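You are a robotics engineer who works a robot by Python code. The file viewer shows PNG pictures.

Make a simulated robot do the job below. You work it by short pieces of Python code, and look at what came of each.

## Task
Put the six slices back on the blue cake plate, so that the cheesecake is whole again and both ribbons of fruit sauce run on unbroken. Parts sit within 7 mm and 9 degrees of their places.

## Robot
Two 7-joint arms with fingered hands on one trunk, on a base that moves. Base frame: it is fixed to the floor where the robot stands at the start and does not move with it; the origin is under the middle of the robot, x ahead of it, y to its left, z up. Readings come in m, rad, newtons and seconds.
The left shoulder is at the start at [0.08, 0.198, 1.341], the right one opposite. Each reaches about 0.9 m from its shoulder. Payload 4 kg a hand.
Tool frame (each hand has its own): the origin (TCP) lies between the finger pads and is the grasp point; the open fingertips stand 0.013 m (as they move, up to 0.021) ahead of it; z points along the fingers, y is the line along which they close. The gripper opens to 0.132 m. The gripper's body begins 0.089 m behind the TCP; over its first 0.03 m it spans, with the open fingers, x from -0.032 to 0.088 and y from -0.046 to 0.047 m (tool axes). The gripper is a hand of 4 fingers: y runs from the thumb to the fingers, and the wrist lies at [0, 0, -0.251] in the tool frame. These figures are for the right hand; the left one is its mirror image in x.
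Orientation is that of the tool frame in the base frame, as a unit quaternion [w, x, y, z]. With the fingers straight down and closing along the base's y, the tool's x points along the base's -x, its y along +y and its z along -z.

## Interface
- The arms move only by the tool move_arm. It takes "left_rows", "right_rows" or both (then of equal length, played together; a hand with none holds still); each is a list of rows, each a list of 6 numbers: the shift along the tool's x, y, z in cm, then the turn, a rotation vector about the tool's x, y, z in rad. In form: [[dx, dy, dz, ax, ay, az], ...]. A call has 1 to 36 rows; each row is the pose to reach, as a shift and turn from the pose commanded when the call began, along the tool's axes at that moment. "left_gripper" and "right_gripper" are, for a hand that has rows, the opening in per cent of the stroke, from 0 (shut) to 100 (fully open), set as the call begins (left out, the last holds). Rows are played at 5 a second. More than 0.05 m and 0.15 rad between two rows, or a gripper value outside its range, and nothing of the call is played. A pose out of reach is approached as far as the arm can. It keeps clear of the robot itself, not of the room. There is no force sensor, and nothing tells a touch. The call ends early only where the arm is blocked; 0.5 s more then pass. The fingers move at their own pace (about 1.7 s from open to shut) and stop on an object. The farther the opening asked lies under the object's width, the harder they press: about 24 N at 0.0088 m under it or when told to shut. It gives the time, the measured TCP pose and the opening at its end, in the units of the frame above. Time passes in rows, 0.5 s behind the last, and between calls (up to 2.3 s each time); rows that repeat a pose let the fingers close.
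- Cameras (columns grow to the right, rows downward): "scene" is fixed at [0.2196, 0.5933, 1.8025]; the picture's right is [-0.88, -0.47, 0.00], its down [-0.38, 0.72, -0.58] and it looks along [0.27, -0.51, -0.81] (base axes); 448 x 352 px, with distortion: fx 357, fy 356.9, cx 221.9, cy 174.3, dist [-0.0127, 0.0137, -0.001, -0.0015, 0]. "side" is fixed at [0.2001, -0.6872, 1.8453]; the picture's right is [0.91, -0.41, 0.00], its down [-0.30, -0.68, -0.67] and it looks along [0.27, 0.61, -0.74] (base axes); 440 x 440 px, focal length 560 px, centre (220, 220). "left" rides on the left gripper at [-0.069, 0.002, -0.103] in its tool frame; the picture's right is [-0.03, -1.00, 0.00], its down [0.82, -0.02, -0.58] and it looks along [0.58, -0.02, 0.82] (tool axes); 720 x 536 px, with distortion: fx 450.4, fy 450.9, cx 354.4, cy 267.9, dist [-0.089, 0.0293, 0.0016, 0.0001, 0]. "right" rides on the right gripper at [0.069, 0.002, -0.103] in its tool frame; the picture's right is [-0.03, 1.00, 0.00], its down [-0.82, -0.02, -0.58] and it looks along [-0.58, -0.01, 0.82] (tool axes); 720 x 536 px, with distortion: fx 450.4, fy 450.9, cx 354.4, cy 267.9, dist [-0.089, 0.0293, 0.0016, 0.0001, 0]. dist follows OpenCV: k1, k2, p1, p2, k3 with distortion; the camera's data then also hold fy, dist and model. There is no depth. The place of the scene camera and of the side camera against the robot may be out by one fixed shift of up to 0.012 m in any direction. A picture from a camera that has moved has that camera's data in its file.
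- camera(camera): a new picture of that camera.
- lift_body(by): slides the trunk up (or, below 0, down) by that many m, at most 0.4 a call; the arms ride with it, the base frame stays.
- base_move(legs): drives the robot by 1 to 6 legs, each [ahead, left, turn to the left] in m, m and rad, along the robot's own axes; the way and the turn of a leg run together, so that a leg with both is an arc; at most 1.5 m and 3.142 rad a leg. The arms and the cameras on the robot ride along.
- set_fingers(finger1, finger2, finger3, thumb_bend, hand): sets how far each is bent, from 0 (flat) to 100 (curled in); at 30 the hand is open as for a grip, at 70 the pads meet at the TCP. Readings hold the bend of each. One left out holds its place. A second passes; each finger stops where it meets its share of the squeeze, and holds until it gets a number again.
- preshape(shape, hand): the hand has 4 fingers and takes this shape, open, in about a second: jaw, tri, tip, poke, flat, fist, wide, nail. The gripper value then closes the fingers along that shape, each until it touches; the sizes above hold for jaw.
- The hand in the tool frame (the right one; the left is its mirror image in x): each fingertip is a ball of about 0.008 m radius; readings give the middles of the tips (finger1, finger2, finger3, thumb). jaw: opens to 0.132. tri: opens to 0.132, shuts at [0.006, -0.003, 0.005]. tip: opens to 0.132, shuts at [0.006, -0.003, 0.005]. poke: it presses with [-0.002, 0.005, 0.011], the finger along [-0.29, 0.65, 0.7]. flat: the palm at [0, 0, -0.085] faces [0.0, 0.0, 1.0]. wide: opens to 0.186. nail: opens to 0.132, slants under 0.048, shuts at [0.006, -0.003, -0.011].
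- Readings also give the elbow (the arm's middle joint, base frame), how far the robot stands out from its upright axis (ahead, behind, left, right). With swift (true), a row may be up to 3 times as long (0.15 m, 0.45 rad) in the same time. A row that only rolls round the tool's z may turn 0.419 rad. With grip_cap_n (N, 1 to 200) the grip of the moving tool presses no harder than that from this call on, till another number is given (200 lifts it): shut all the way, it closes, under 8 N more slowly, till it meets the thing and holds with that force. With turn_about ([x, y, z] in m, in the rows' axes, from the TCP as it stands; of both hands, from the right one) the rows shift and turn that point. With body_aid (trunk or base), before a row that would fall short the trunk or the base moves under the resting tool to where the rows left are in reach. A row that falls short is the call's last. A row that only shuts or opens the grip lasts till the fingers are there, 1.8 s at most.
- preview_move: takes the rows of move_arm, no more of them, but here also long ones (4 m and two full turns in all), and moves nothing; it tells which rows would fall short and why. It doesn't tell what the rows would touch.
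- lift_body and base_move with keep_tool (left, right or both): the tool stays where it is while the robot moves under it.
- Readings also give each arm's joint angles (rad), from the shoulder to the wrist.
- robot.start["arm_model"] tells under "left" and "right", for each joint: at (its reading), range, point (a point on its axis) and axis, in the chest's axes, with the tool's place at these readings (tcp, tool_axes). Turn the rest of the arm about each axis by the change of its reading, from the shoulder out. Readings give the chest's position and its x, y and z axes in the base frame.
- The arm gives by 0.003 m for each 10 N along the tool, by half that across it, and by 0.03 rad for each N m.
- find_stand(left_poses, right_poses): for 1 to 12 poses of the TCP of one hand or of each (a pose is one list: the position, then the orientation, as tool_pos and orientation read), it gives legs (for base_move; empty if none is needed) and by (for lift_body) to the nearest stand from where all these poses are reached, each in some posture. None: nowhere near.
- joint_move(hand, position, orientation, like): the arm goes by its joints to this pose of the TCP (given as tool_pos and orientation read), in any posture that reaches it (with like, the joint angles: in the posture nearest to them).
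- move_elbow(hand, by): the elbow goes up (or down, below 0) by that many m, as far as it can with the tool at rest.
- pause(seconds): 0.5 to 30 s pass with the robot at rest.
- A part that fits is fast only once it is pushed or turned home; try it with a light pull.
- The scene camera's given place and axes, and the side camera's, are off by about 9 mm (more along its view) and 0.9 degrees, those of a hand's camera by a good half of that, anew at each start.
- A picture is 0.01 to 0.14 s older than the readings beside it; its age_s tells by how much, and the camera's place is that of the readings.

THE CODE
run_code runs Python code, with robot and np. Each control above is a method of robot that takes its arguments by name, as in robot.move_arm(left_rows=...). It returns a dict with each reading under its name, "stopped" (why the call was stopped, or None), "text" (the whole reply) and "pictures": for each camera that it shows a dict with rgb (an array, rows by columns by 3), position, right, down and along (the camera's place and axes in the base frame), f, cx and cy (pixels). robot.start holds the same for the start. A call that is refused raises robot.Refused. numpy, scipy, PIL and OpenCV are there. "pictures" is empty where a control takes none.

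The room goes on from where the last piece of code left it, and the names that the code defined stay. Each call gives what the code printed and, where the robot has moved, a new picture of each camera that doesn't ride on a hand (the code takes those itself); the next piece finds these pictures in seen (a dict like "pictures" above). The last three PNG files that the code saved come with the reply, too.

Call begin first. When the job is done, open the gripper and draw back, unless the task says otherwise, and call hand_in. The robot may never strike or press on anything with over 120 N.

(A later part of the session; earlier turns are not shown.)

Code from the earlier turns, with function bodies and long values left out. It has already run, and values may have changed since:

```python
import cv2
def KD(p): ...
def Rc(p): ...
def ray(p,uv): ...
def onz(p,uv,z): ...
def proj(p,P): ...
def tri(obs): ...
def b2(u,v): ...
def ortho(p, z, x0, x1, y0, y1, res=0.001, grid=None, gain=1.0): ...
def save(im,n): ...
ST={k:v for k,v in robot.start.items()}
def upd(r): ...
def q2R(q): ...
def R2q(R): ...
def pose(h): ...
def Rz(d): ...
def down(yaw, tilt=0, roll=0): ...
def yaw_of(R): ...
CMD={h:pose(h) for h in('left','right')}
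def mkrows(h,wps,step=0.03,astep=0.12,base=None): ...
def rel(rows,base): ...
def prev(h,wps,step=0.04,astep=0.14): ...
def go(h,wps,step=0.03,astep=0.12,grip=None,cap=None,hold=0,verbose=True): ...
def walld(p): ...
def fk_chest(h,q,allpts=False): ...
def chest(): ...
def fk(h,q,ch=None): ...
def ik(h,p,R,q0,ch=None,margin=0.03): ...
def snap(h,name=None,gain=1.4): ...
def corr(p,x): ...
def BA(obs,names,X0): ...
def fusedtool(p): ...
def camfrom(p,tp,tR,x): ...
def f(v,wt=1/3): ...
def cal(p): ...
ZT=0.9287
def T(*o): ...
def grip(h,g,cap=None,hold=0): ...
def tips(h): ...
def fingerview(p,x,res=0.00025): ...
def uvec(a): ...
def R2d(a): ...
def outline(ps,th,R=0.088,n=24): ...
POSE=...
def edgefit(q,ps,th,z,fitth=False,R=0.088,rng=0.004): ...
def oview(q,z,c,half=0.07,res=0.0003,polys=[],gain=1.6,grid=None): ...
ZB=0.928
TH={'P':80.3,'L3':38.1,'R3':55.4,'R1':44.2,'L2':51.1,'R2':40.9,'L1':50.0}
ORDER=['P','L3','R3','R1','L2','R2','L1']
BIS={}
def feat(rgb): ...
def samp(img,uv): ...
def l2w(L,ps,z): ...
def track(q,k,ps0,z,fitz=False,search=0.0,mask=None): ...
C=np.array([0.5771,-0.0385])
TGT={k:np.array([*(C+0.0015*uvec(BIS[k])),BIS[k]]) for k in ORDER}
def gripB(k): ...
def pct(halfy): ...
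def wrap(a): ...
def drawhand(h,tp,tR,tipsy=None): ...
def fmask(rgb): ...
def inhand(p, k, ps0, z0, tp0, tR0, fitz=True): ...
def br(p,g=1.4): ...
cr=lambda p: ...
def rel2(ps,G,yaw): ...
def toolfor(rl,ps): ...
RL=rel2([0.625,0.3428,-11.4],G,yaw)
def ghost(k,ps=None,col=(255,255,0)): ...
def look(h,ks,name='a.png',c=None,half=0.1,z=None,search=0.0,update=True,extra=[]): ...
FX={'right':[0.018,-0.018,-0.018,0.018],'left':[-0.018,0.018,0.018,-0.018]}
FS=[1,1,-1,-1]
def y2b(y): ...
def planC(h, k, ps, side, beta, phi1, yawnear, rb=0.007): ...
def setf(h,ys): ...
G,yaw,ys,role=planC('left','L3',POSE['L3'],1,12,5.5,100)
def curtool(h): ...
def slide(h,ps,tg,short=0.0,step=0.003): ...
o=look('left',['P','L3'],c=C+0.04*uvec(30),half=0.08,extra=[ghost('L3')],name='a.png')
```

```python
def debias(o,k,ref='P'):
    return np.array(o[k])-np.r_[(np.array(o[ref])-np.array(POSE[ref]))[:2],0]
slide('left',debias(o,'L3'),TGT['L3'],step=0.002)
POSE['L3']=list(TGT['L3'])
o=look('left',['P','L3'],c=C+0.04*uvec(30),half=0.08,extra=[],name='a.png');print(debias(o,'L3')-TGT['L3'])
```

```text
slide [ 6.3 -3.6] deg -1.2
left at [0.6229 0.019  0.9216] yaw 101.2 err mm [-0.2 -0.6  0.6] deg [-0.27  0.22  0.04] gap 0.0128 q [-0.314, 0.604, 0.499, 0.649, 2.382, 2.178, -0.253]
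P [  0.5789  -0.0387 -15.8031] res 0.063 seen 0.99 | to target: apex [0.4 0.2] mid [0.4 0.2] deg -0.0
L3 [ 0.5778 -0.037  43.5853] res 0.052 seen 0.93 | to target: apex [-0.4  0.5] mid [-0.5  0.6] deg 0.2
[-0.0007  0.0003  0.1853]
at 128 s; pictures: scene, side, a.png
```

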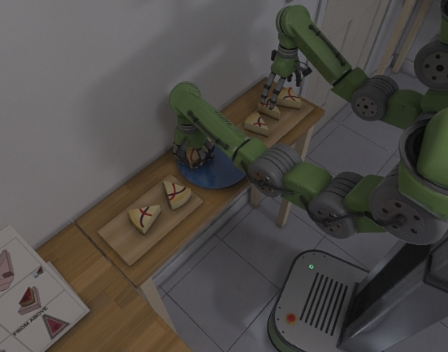

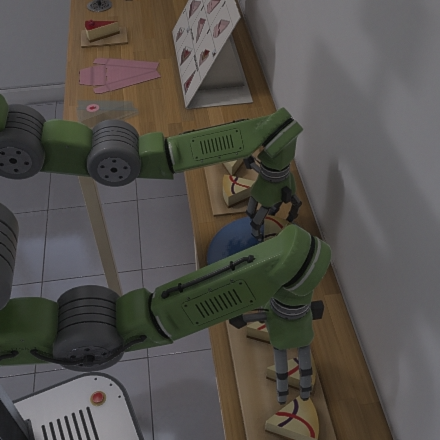

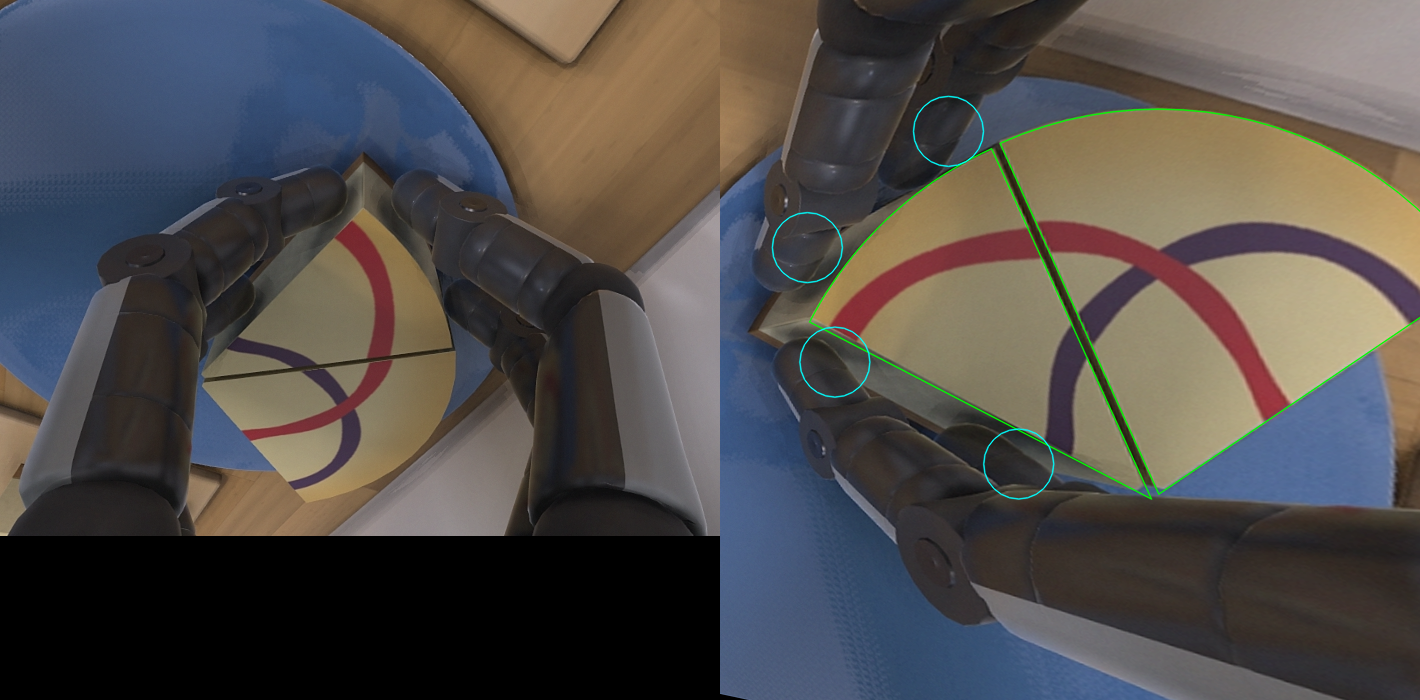

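```python
slide('left',debias(o,'L3'),TGT['L3'],step=0.002)
setf('left',ys+0.010)
G,y,z=curtool('left')
go('left',[([*G,0.98],down(y))],step=0.01)
o=look('left',['P','L3'],c=C,half=0.13,name='b.png');print(debias(o,'L3')-TGT['L3']);POSE['L3']=list(debias(o,'L3'))
go('left',[([0.62,0.28,1.0],down(120))],grip=100)
k='R3';s_,hy=gripB(k);G=np.array(POSE[k][:2])+s_*uvec(POSE[k][2]);yaw=POSE[k][2]-90;print(G,hy,yaw,walld(G))
w=[([*G,0.985],down(yaw)),([*G,0.96],down(yaw))]
print(prev('right',w+[([*G,0.919],down(yaw))]))
```

```text
slide [ 0.9 -0.4] deg -0.2
left at [0.6236 0.0198 0.9213] yaw 101.2 err mm [-0.4  0.6  0.3] deg [-0.28  0.38  0.22] gap 0.0127 q [-0.314, 0.613, 0.49, 0.644, 2.386, 2.173, -0.25]
tips [[-17.9, 21.2, 5.5], [18.0, 51.8, 4.9], [18.3, -46.0, 4.7], [-19.4, -26.0, 6.1]] [62.0, 44.0, 47.0, 60.0] None
left at [0.6234 0.019  0.9809] yaw 101.2 err mm [-0.6 -0.2  0.9] deg [-0.27  0.22  0.22] gap 0.0319 q [-0.314, 0.606, 0.644, 0.597, 2.279, 2.34, -0.358]
P [  0.5786  -0.0393 -15.761 ] res 0.063 seen 0.98 | to target: apex [ 0.1 -0.4] mid [ 0.1 -0.4] deg 0.0
L3 [ 0.5783 -0.0381 43.4855] res 0.029 seen 0.88 | to target: apex [ 0.2 -0.7] mid [ 0.1 -0.6] deg 0.1
[ 0.0001 -0.0002  0.0855]
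left at [0.6217 0.2814 0.9987] yaw 119.7 err mm [ 1.7  1.4 -1.3] deg [-0.16 -0.04 -0.26] gap 0.1312 q [0.155, 0.454, 0.85, 0.616, 2.18, 2.477, -0.6]
[ 0.4597 -0.3893] 0.03876400028948764 -105.8 0.16915589991579258
every row is in reach
right fingertips at the last pose, as now bent (base frame): [[0.536, -0.392, 0.914], [0.525, -0.427, 0.913], [0.385, -0.387, 0.914], [0.394, -0.352, 0.914]]
at 134 s; pictures: scene, side, b.png
```

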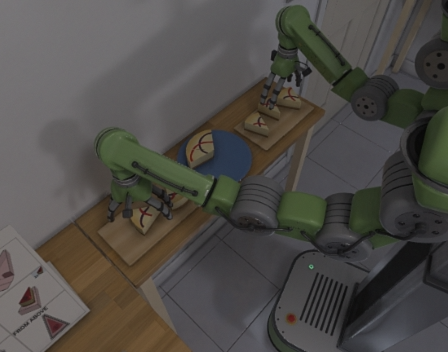

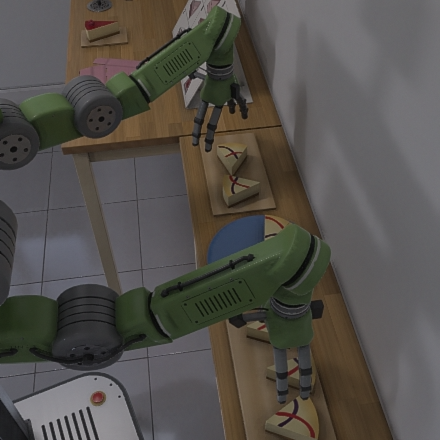

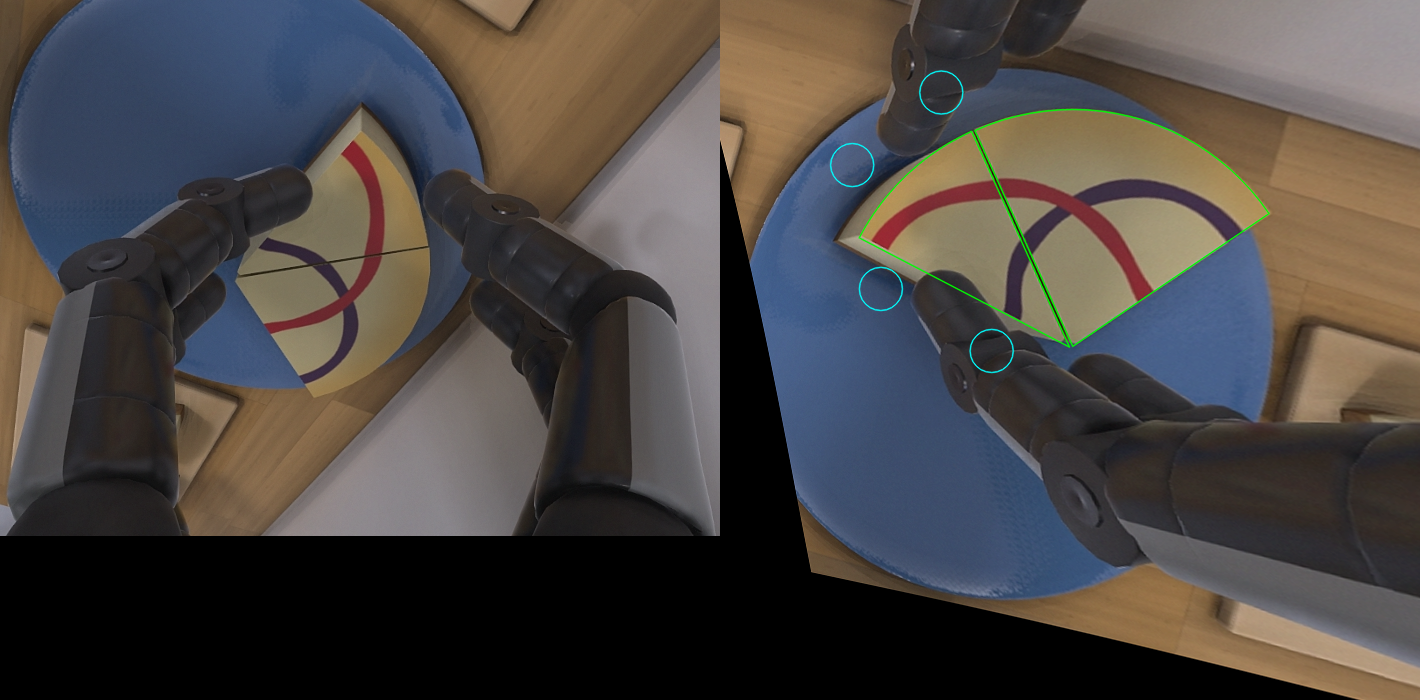

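```python
def approachB(h,k,sgn,op=0.011):
    global G,yaw,hy,s_
    s_,hy=gripB(k);G=np.array(POSE[k][:2])+s_*uvec(POSE[k][2]);yaw=POSE[k][2]+sgn*90
    go(h,[([*G,0.985],down(yaw)),([*G,0.962],down(yaw))],grip=pct(hy+op),cap=200)
    old=np.array(POSE[k]);look(h,[k],z=ZB,name='a.png')
    if np.linalg.norm((np.array(POSE[k])-old)[:2])>0.005 or abs(POSE[k][2]-old[2])>3: print('CHECK',old);return False
    POSE[k]=list((2*np.array(POSE[k])+old)/3)
    G=np.array(POSE[k][:2])+s_*uvec(POSE[k][2]);yaw=POSE[k][2]+sgn*90
    go(h,[([*G,0.955],down(yaw)),([*G,0.919],down(yaw))],step=0.008)
    look(h,[k],z=ZB,name='b.png',update=False);return True
approachB('right','R3',-1);print(tips('right').round(1).tolist(),tips('left').round(1).tolist())
```

```text
right at [ 0.4585 -0.3907  0.9626] yaw -105.7 err mm [-1.2 -1.4  0.6] deg [-0.09 -0.07  0.11] gap 0.082 q [0.473, -0.298, 1.553, 0.646, 0.934, -2.433, 0.737]
R3 [  0.4054  -0.3746 -15.8464] res 0.034 seen 0.99 | to target: apex [-171.7 -337.6] mid [-117.7 -408.9] deg -106.0
right at [ 0.4597 -0.3907  0.9193] yaw -105.7 err mm [ 0.4 -1.   0.3] deg [-0.18 -0.14  0.14] gap 0.082 q [0.473, -0.297, 1.426, 0.71, 0.855, -2.321, 0.654]
R3 [  0.4056  -0.3753 -15.709 ] res 0.050 seen 0.99 | to target: apex [-171.5 -338.3] mid [-117.5 -409.4] deg -105.9
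[[17.7, 50.4, 5.7], [-17.7, 50.6, 5.2], [-18.5, -48.8, 6.4], [17.6, -49.2, 4.6]] [[-18.3, 74.2, 5.8], [17.8, 74.1, 4.6], [18.5, -74.8, 4.6], [-19.1, -74.5, 4.8]]
at 140 s; pictures: scene, side, a.png, b.png
```

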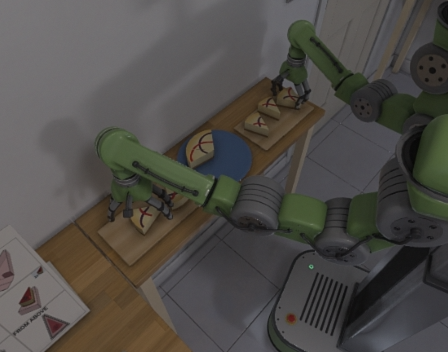

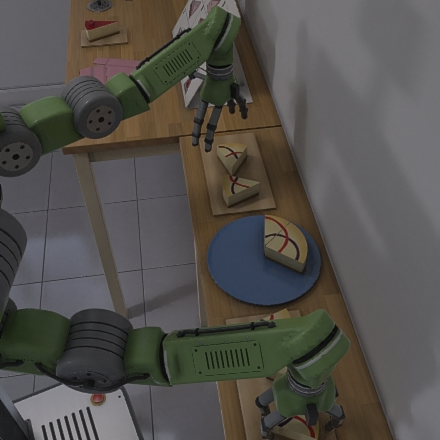

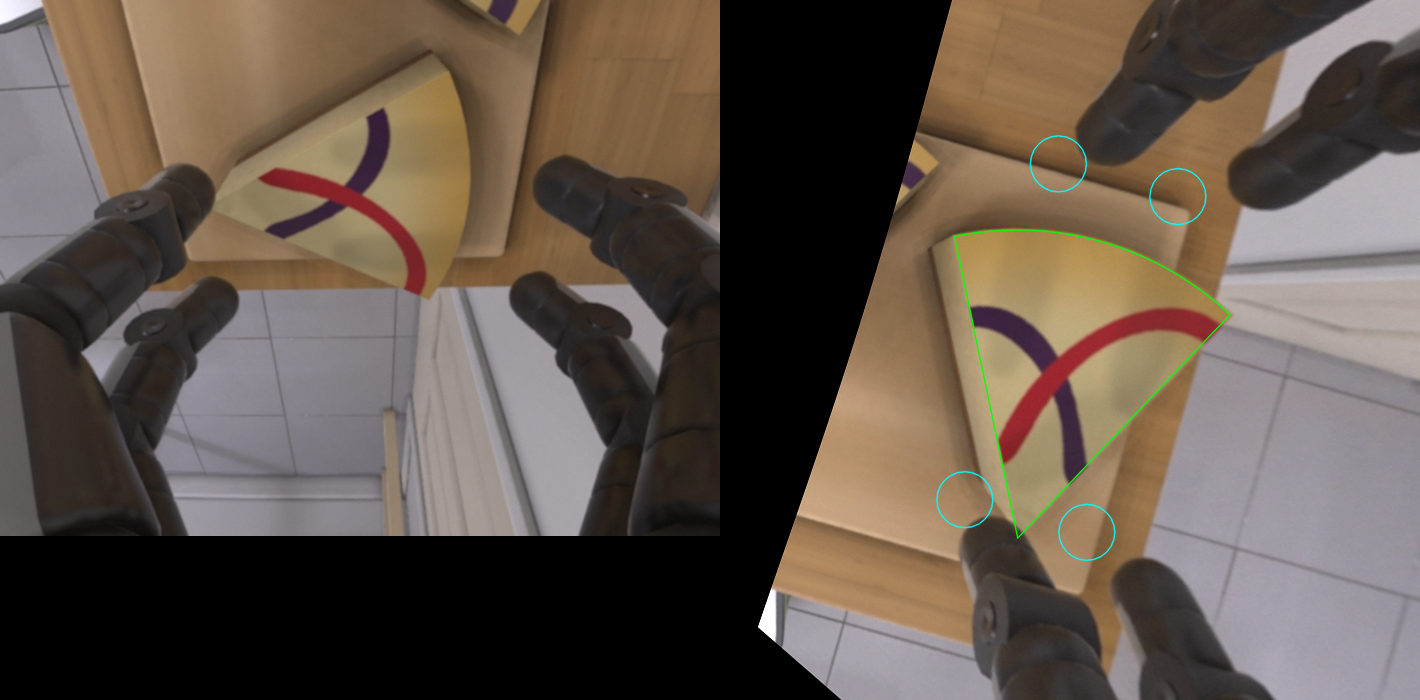

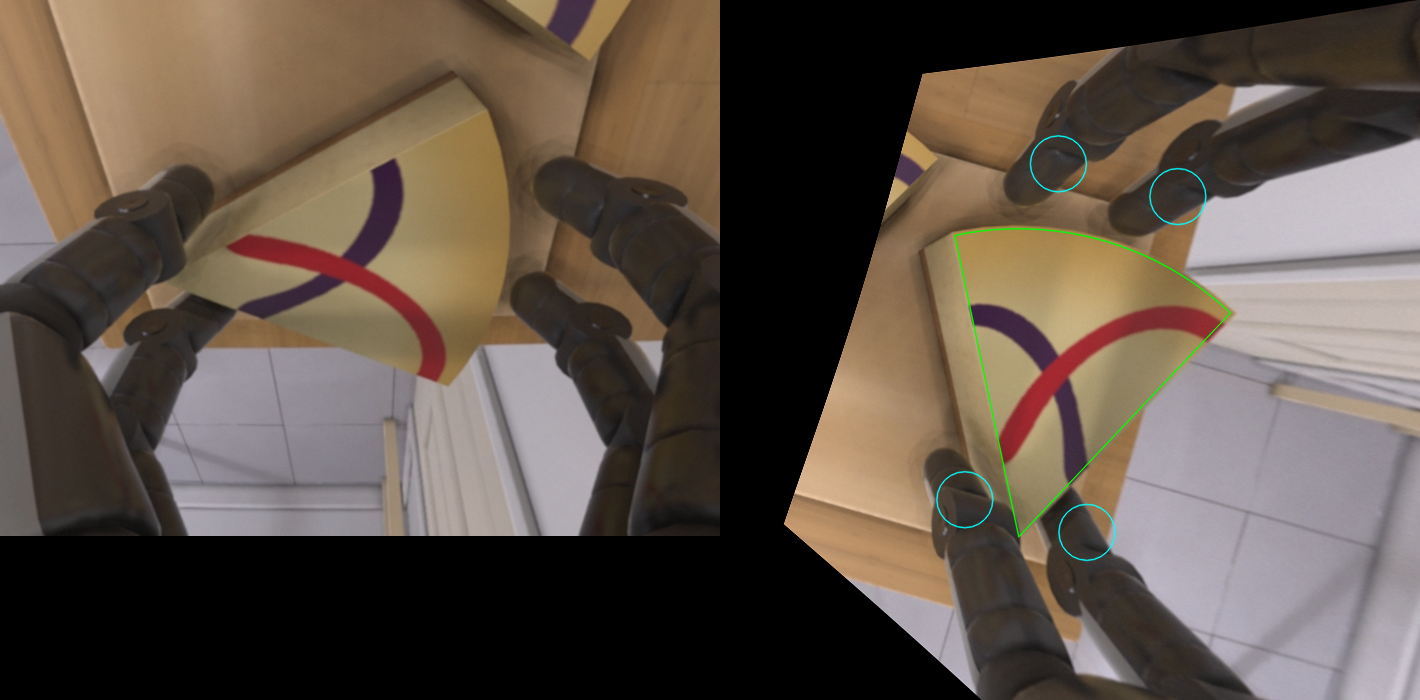

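```python
cr=lambda p:cv2.resize(br(p,1.7)[50:410,130:580],None,fx=1.5,fy=1.5,interpolation=cv2.INTER_CUBIC)
def closeB(h,k,ov=0.009):
    global RL
    grip(h,pct(hy-ov),cap=5,hold=6);upd(robot.pause(seconds=2.0));pA=snap(h);print('closed',tips(h)[:,1].round(1),'cmd',(hy-ov)*1000)
    go(h,[([*G,0.931],down(yaw))],step=0.003);upd(robot.pause(seconds=1));pB=snap(h);print(tips(h)[:,1].round(1))
    upd(robot.pause(seconds=4));pC=snap(h);print(tips(h)[:,1].round(1))
    for p in(pA,pB,pC):
        r=inhand(p,k,POSE[k],ZB,np.array([*G,0.919]),down(yaw),fitz=False);print(r)
    RL=rel2(r[0],G,yaw)
    save(np.vstack([np.hstack([cr(pA),cr(pB)]),np.hstack([cr(pC),np.abs(cr(pC).astype(int)-cr(pB)).astype(np.uint8)])]),'a.png')
closeB('right','R3')
```

```text
closed [ 32.9  33.  -32.4 -32.2] cmd 29.76400028948764
right at [ 0.4592 -0.3895  0.9304] yaw -105.7 err mm [-0.1  0.2 -0.6] deg [-0.18 -0.14  0.14] gap 0.0497 q [0.471, -0.302, 1.466, 0.695, 0.878, -2.354, 0.679]
[ 32.9  31.9 -32.4 -32.2]
[ 32.9  31.9 -32.4 -32.2]
(array([  0.4047,  -0.3738, -16.9382]), np.float64(0.928), np.float64(0.09462419601806832), np.float64(0.9267529215358932))
(array([  0.4046,  -0.3735, -17.1655]), np.float64(0.928), np.float64(0.10319057427410576), np.float64(0.8916944908180301))
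(array([  0.4046,  -0.3734, -17.2048]), np.float64(0.928), np.float64(0.10287117780546937), np.float64(0.8885642737896494))
at 151 s; pictures: scene, side, a.png
```

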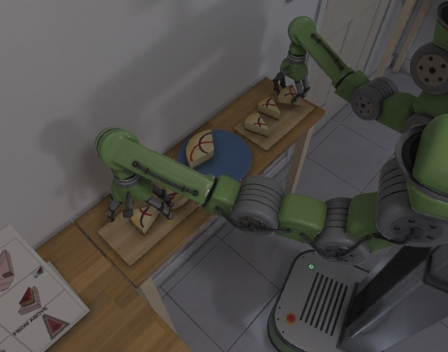

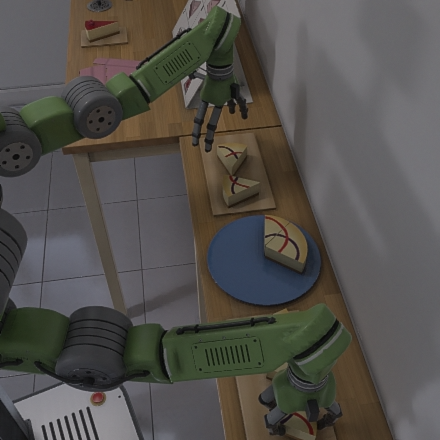

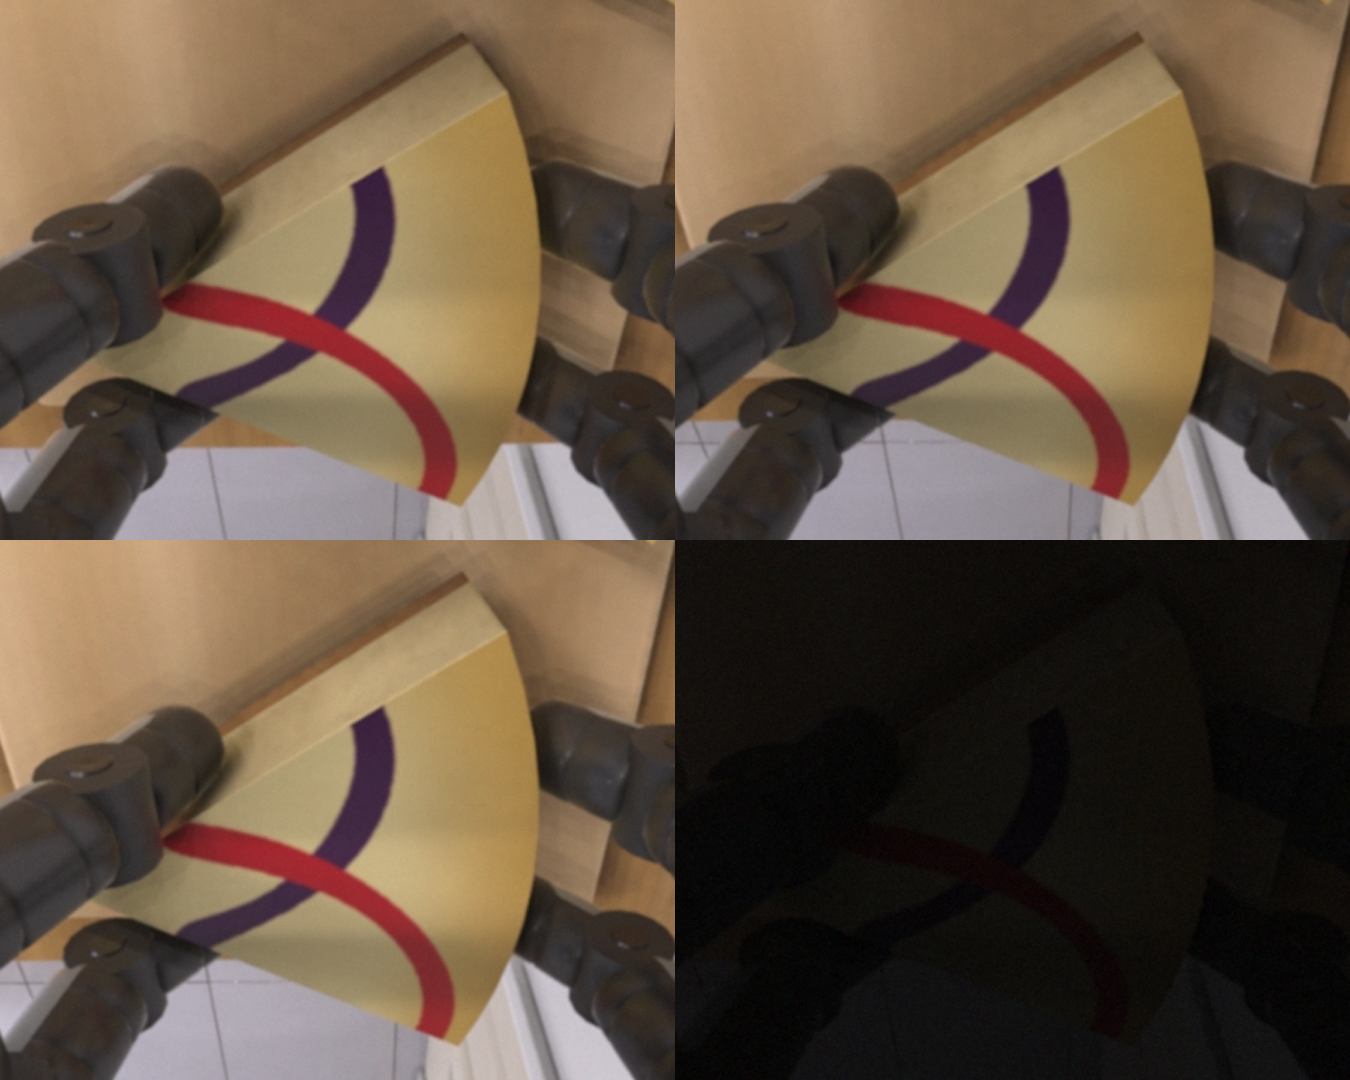

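```python
PLACED=['P','L3']
def sdist(P,ps,th):
    pl=(outline(ps,th)*1000).astype(np.float32).reshape(-1,1,2)
    return -cv2.pointPolygonTest(pl,(float(P[0]*1000),float(P[1]*1000)),True)
def clear(h,G,yaw,ys,others):
    Rt=down(yaw)[:2,:2];out=[]
    for fx,fs,y in zip(FX[h],FS,ys):
        out.append(min(sdist(G+Rt@[fx,fs*(y+dy)],POSE[k],TH[k])-r for k in others for dy,r in((0,8.5),(0.011,9.5),(0.017,9.5))))
    return np.round(out,1)
def bodyclear(k,ps,others):
    pl=outline(ps,TH[k]);pl=np.r_[pl,pl[0]+np.linspace(0,1,20)[:,None]*(pl[1]-pl[0]),pl[0]+np.linspace(0,1,20)[:,None]*(pl[-1]-pl[0])]
    return {o:round(min(sdist(p,POSE[o],TH[o]) for p in pl),1) for o in others}
RL=rel2([0.405,-0.3742,-16.3],G,yaw)
SET=TGT['R3']+np.r_[0.033*uvec(BIS['R3']-TH['R3']/2+85),0]
G2,y2=toolfor(RL,SET);print(G2,y2,clear('right',G2,y2,[hy+0.006]*4,PLACED),bodyclear('R3',SET,PLACED))
print(prev('right',[([*G,0.98],down(yaw)),([*G2,0.98],down(y2)),([*G2,0.919],down(y2))]))
def carry(h,k):
    go(h,[([*G,0.98],down(yaw))],step=0.008)
    go(h,[([*G2,0.98],down(y2))],step=0.016,astep=0.06)
    p0=snap(h);print(tips(h)[:,1].round(1),inhand(p0,k,POSE[k],ZB,np.array([*G,0.919]),down(yaw),fitz=False))
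    POSE[k]=list(SET);return p0
p0=carry('right','R3')
go('right',[([*G2,0.94],down(y2))],step=0.008)
p1=snap('right');save(np.hstack([br(p0),br(p1)]),'a.png')
```

```text
[0.5487 0.0372] 0.6190494901538983 [89.3 58.7  6.3 39.2] {'P': 35.3, 'L3': 34.2}
every row is in reach
right fingertips at the last pose, as now bent (base frame): [[0.53, 0.07, 0.914], [0.566, 0.069, 0.914], [0.567, 0.005, 0.914], [0.53, 0.005, 0.914]]
right at [ 0.4579 -0.3897  0.9801] yaw -105.7 err mm [-1.4 -0.   0.1] deg [-0.18 -0.14  0.14] gap 0.0491 q [0.469, -0.284, 1.604, 0.637, 1.025, -2.552, 0.827]
right at [0.549  0.0402 0.98  ] yaw 0.8 err mm [0.3 3.  0. ] deg [-0.34 -0.    0.18] gap 0.0493 q [-0.473, 0.304, 1.086, 0.527, 0.956, -2.47, -0.152]
[ 31.3  31.9 -32.4 -32.2] (array([  0.4046,  -0.373 , -17.3837]), np.float64(0.928), np.float64(0.10814194425859089), np.float64(0.9242487479131887))
right at [0.5489 0.0367 0.9417] yaw 0.7 err mm [ 0.2 -0.5  1.7] deg [-0.11 -0.    0.07] gap 0.0493 q [-0.466, 0.279, 0.99, 0.592, 0.874, -2.356, -0.239]
at 162 s; pictures: scene, side, a.png
```

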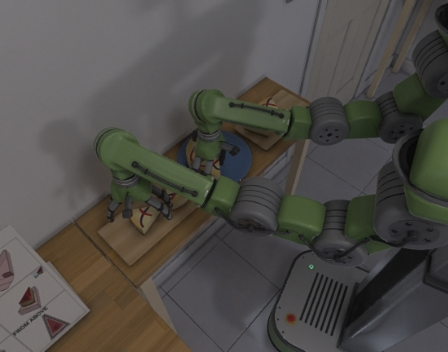

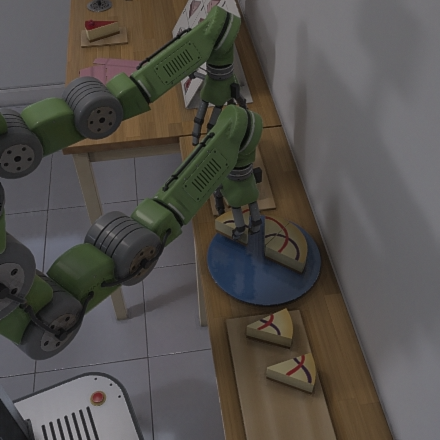

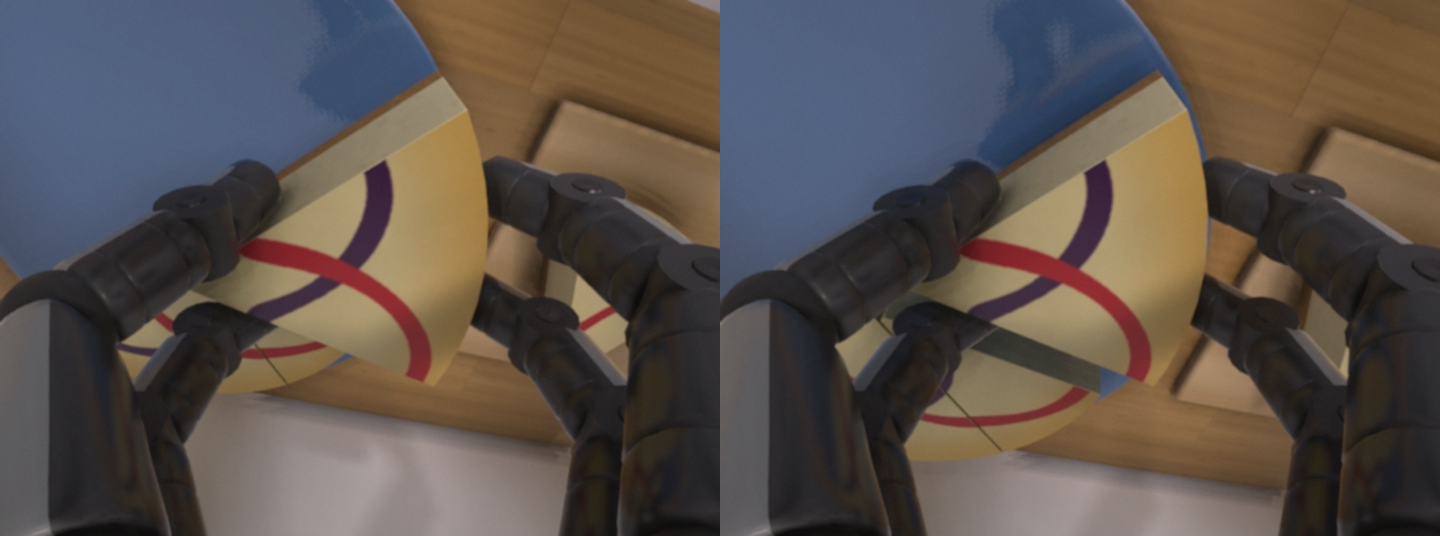

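```python
print(clear('right',G2,y2,[hy+0.006]*4,['P','L3','L1','L2']))
def releaseB(h,k,op=0.006,z=0.9185):
    go(h,[([*G2,0.924],down(y2))],step=0.006);go(h,[([*G2,z],down(y2))],step=0.002)
    pA=snap(h)
    grip(h,pct(hy+op),hold=4);upd(robot.pause(seconds=0.5));pB=snap(h);print(tips(h)[:,1].round(1))
    go(h,[([*G2,z+0.006],down(y2))],step=0.003);pC=snap(h)
    for p in(pA,pB,pC): print(track(cal(p),k,POSE[k],ZT,mask=fmask(p['rgb']),search=0.012))
    save(np.vstack([np.hstack([br(pA),br(pB)]),np.hstack([br(pC),br(pC)*0])]),'a.png')
releaseB('right','R3')
```

```text
[38.7 16.3  6.3 39.2]
right at [0.5492 0.0373 0.9251] yaw 0.7 err mm [0.5 0.1 1.1] deg [-0.11 -0.    0.07] gap 0.0493 q [-0.466, 0.276, 0.948, 0.607, 0.841, -2.307, -0.272]
right at [0.5482 0.0373 0.9189] yaw 0.8 err mm [-0.5  0.1  0.4] deg [-0.23 -0.12  0.18] gap 0.0489 q [-0.468, 0.274, 0.935, 0.613, 0.831, -2.293, -0.281]
[ 44.3  44.1 -44.8 -44.8]
right at [0.5493 0.0373 0.9266] yaw 0.6 err mm [0.6 0.1 2.1] deg [-0.11 -0.12 -0.05] gap 0.0736 q [-0.468, 0.276, 0.951, 0.604, 0.841, -2.307, -0.271]
(array([ 0.5479, -0.0202, 89.3619]), np.float64(0.9287), np.float64(0.10703362164648673), np.float64(0.8645659432387313))
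(array([ 0.5486, -0.022 , 90.4166]), np.float64(0.9287), np.float64(0.04377703888000117), np.float64(0.9563856427378965))
(array([ 0.5495, -0.0229, 90.3969]), np.float64(0.9287), np.float64(0.041667506194819924), np.float64(0.9580550918196995))
at 167 s; pictures: scene, side, a.png
```

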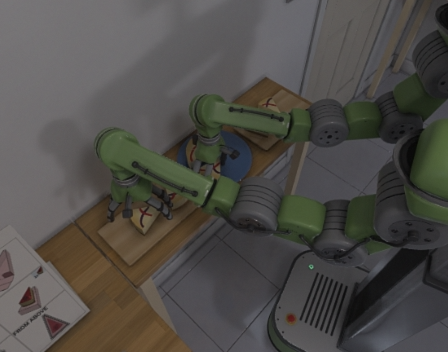

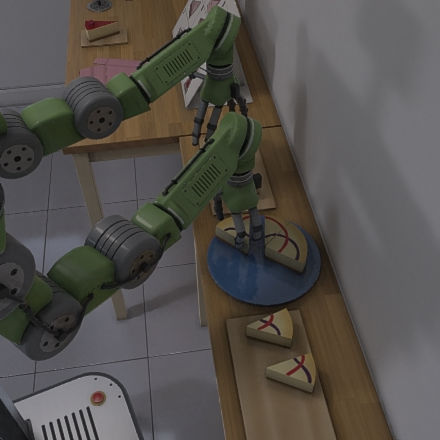

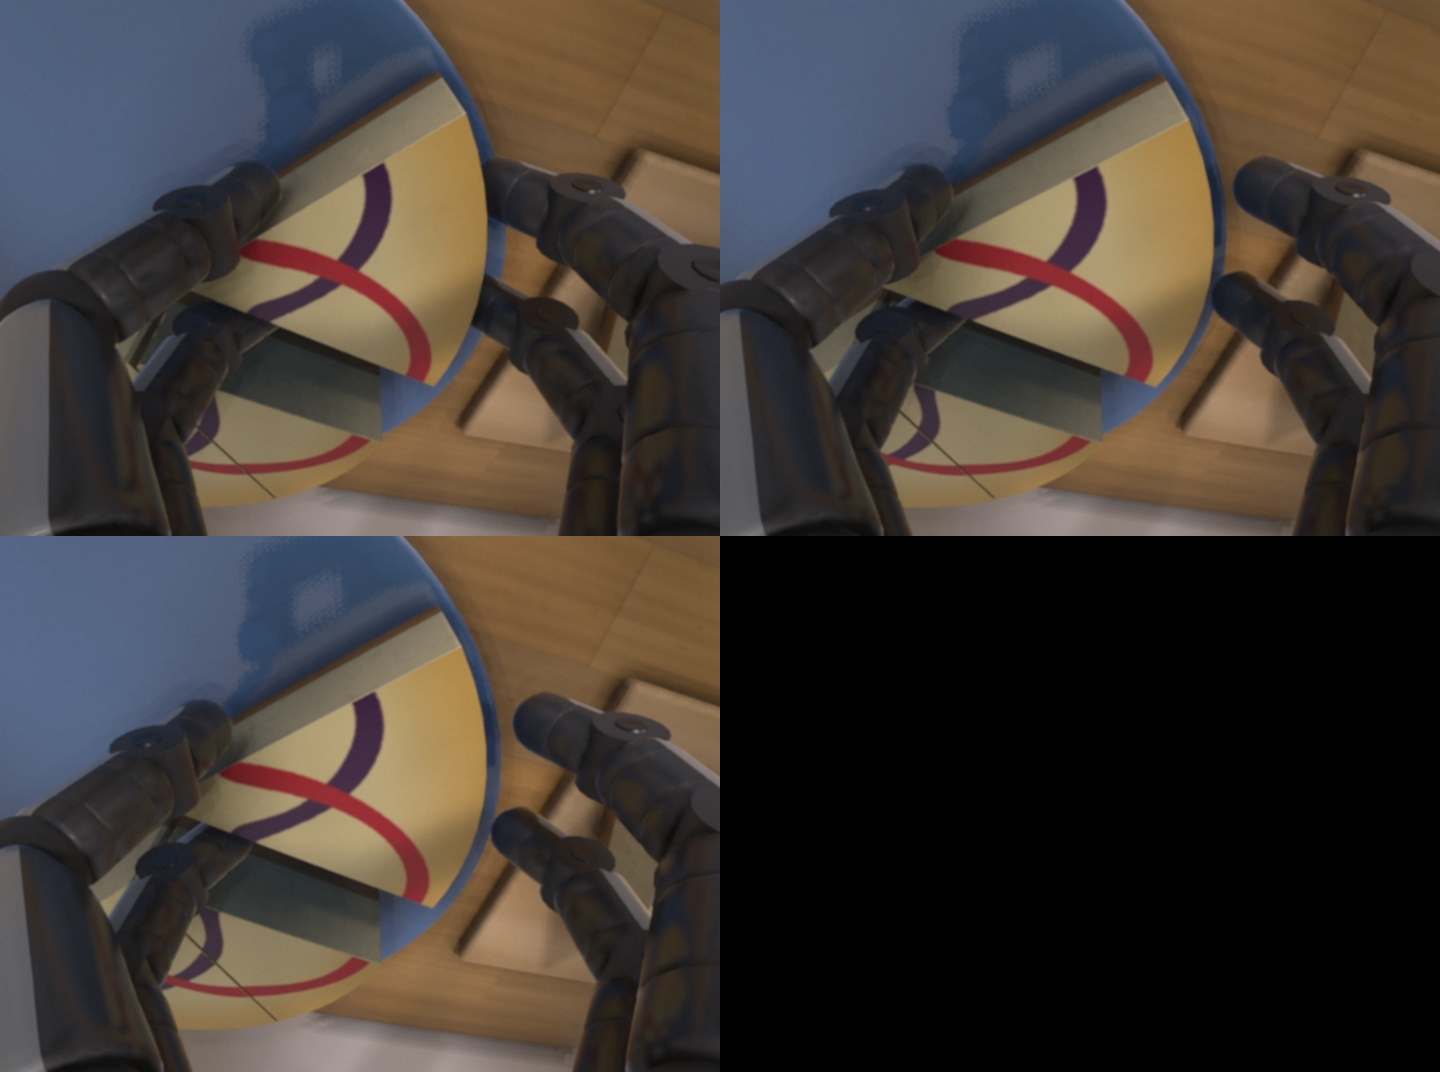

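```python
POSE['R3']=[0.5490,-0.0224,90.4]
go('right',[([*G2,0.962],down(y2))],step=0.008,cap=200)
def cradle(h,k,side,beta,phi1,yawnear,op=0.009,z=0.921,others=None):
    global G,yaw,ys,role
    G,yaw,ys,role=planC(h,k,POSE[k],side,beta,phi1,yawnear)
    go(h,[([*G,0.962],down(yaw))],cap=200)
    setf(h,ys+op);upd(robot.pause(seconds=0.7))
    o=look(h,['P',k],c=C,half=0.13,name='a.png')
    G,yaw,ys,role=planC(h,k,POSE[k],side,beta,phi1,yawnear)
    oth=others or [x for x in ORDER if x!=k]
    c1=clear(h,G,yaw,ys+op,oth);G3,y3=toolfor(rel2(POSE[k],G,yaw),[*TGT[k][:2],POSE[k][2]+wrap(TGT[k][2]-POSE[k][2])]);c2=clear(h,G3,y3,ys+0.005,oth)
    print('clear now',c1,'at end',c2,'tips',tips(h).round(1).tolist())
    if min(c1)<1: print('NOT DESCENDING');return False
    go(h,[([*G,0.955],down(yaw)),([*G,z],down(yaw))],step=0.008)
    setf(h,ys+0.0003)
    look(h,['P',k],c=G,half=0.1,extra=[ghost(k)],name='b.png');return True
cradle('right','R3',1,15,6,-40)
```

```text
right at [0.5492 0.0353 0.9637] yaw 0.8 err mm [ 0.5 -1.9  1.7] deg [-0.23 -0.12  0.18] gap 0.0736 q [-0.466, 0.284, 1.058, 0.546, 0.913, -2.412, -0.201]
G [0.54  0.045] yaw -42.3 phi,t [(np.float64(6.0), np.float64(33.6)), (np.float64(32.5), np.float64(71.9))] tips [20.4 44.9 39.1 26.3] ['rim2', 'rim1', 'face1', 'face2']
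right at [0.5404 0.0455 0.9632] yaw -42.6 err mm [0.4 0.5 1.2] deg [-0.17  0.19 -0.26] gap 0.0736 q [-0.487, 0.253, 1.201, 0.377, 0.846, -2.311, 0.508]
tips [[17.7, 31.6, 5.4], [-18.1, 54.1, 5.6], [-17.8, -49.1, 4.2], [17.6, -36.5, 4.9]] [56.0, 42.0, 45.0, 53.0] None
P [  0.5783  -0.0381 -15.9835] res 0.057 seen 0.90 | to target: apex [-0.3  0.8] mid [-0.3  0.7] deg -0.2
R3 [ 0.5494 -0.0227 90.8622] res 0.025 seen 0.95 | to target: apex [-27.7  14.3] mid [-28.4  14.3] deg 0.7
G [0.5398 0.0446] yaw -41.8 phi,t [(np.float64(6.0), np.float64(33.6)), (np.float64(32.5), np.float64(71.9))] tips [20.4 44.9 39.1 26.3] ['rim2', 'rim1', 'face1', 'face2']
clear now [26.4 32.9 58.2 89.9] at end [39.   6.6 25.9 57.3] tips [[17.7, 31.6, 5.4], [-18.1, 54.1, 5.6], [-17.8, -49.1, 4.2], [17.6, -36.5, 4.9]]
right at [0.5395 0.0444 0.921 ] yaw -41.8 err mm [-0.3 -0.2  0. ] deg [-0.04 -0.11  0.  ] gap 0.0525 q [-0.487, 0.22, 1.114, 0.435, 0.773, -2.199, 0.422]
tips [[17.7, 21.1, 5.1], [-18.4, 46.0, 6.1], [-17.8, -40.0, 5.0], [17.9, -27.4, 4.8]] [62.0, 47.0, 50.0, 58.0] None
P [  0.5781  -0.0379 -15.7767] res 0.099 seen 0.66 | to target: apex [-0.4  1. ] mid [-0.4  1. ] deg 0.0
R3 [ 0.5499 -0.0231 91.1344] res 0.048 seen 0.95 | to target: apex [-27.2  13.9] mid [-28.1  13.9] deg 1.0
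at 176 s; pictures: scene, side, a.png, b.png
```

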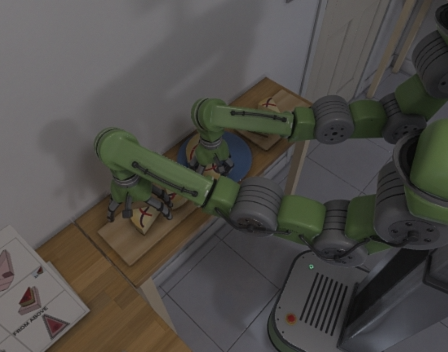

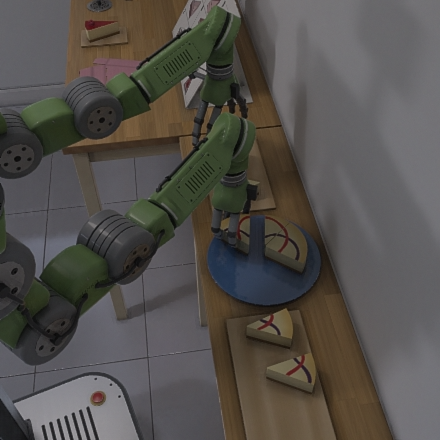

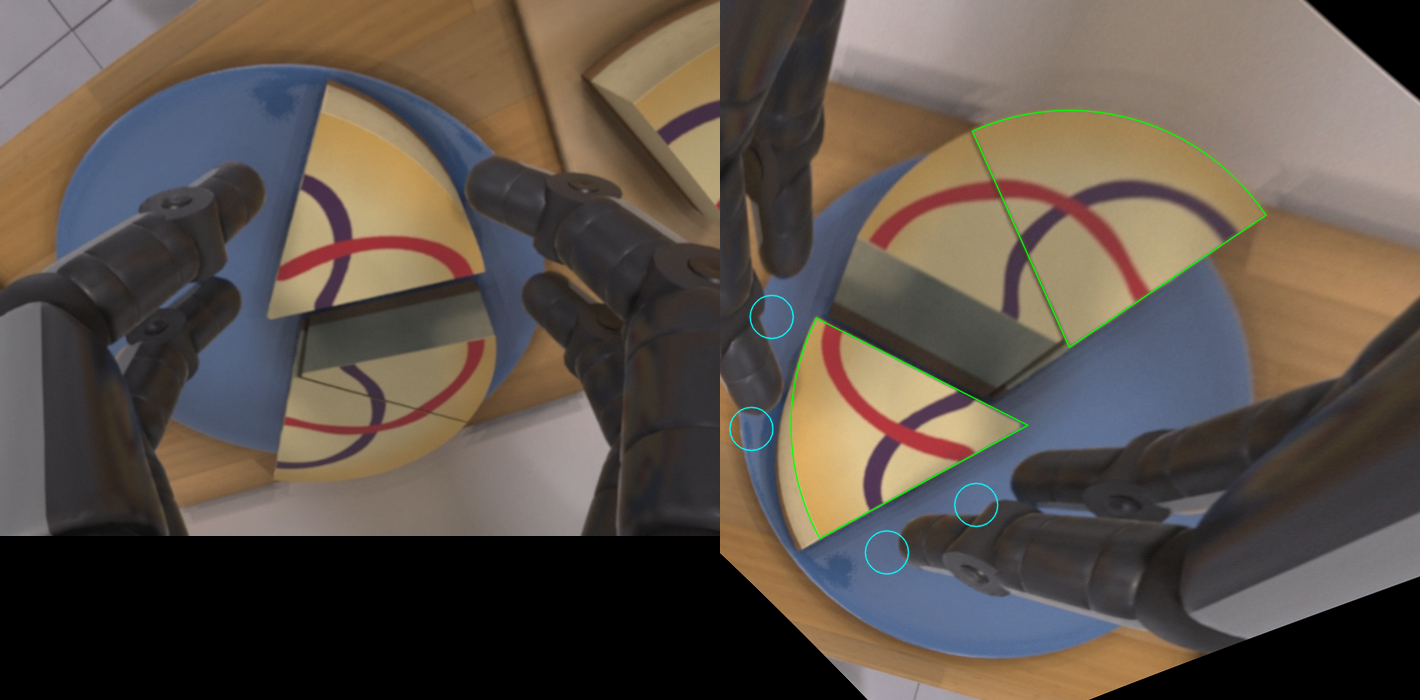

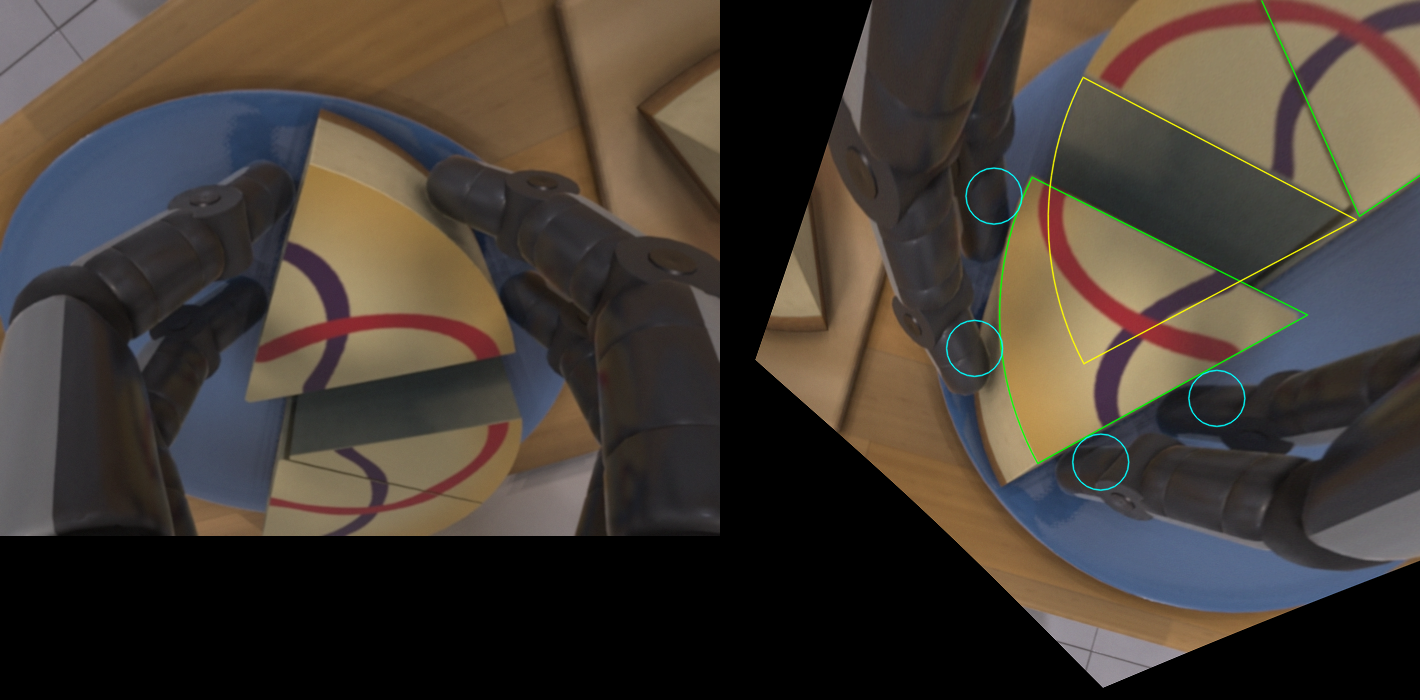

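```python
def look2(h,k,refs,name='a.png',half=0.1):
    keep={r:list(POSE[r]) for r in refs}
    o=look(h,refs+[k],c=C+0.025*uvec(BIS[k]),half=half,name=name)
    for r in refs: POSE[r]=keep[r]
    cen=np.array([[0.055,0]])
    b=np.mean([(l2w(cen,o[r],0)-l2w(cen,POSE[r],0))[0,:2] for r in refs],0)
    ps=np.array(o[k])-np.r_[b,0];d=ps-TGT[k];d[2]=wrap(d[2]);print('bias',(b*1000).round(1),k,'off by',(d[:2]*1000).round(1),'deg %.1f'%d[2])
    POSE[k]=list(ps);return ps
def slideto(h,k,tg,short=0.0,step=0.003):
    G,y,z=curtool(h);rl=rel2(POSE[k],G,y)
    slide(h,POSE[k],tg,short,step)
    G,y,z=curtool(h);POSE[k]=[*(G+R2d(y)@rl[:2]),y+rl[2]]
slideto('right','R3',TGT['R3'],short=0.006)
look2('right','R3',['L3'])
```

```text
slide [ 22.9 -11.1] deg -1.0
right at [0.5635 0.0335 0.9207] yaw -42.8 err mm [ 0.8 -0.  -0.3] deg [-0.21  0.08  0.01] gap 0.0347 q [-0.449, 0.325, 1.025, 0.394, 0.754, -2.168, 0.382]
L3 [ 0.5774 -0.0372 43.8907] res 0.079 seen 0.91 | to target: apex [-0.8  0.2] mid [-1.1  0.6] deg 0.5
R3 [ 0.5701 -0.0341 90.5891] res 0.046 seen 0.96 | to target: apex [-7.   2.9] mid [-7.4  2.9] deg 0.4
bias [-1.2  0.8] R3 off by [-5.8  2.2] deg 0.4
at 179 s; pictures: scene, side, a.png
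```

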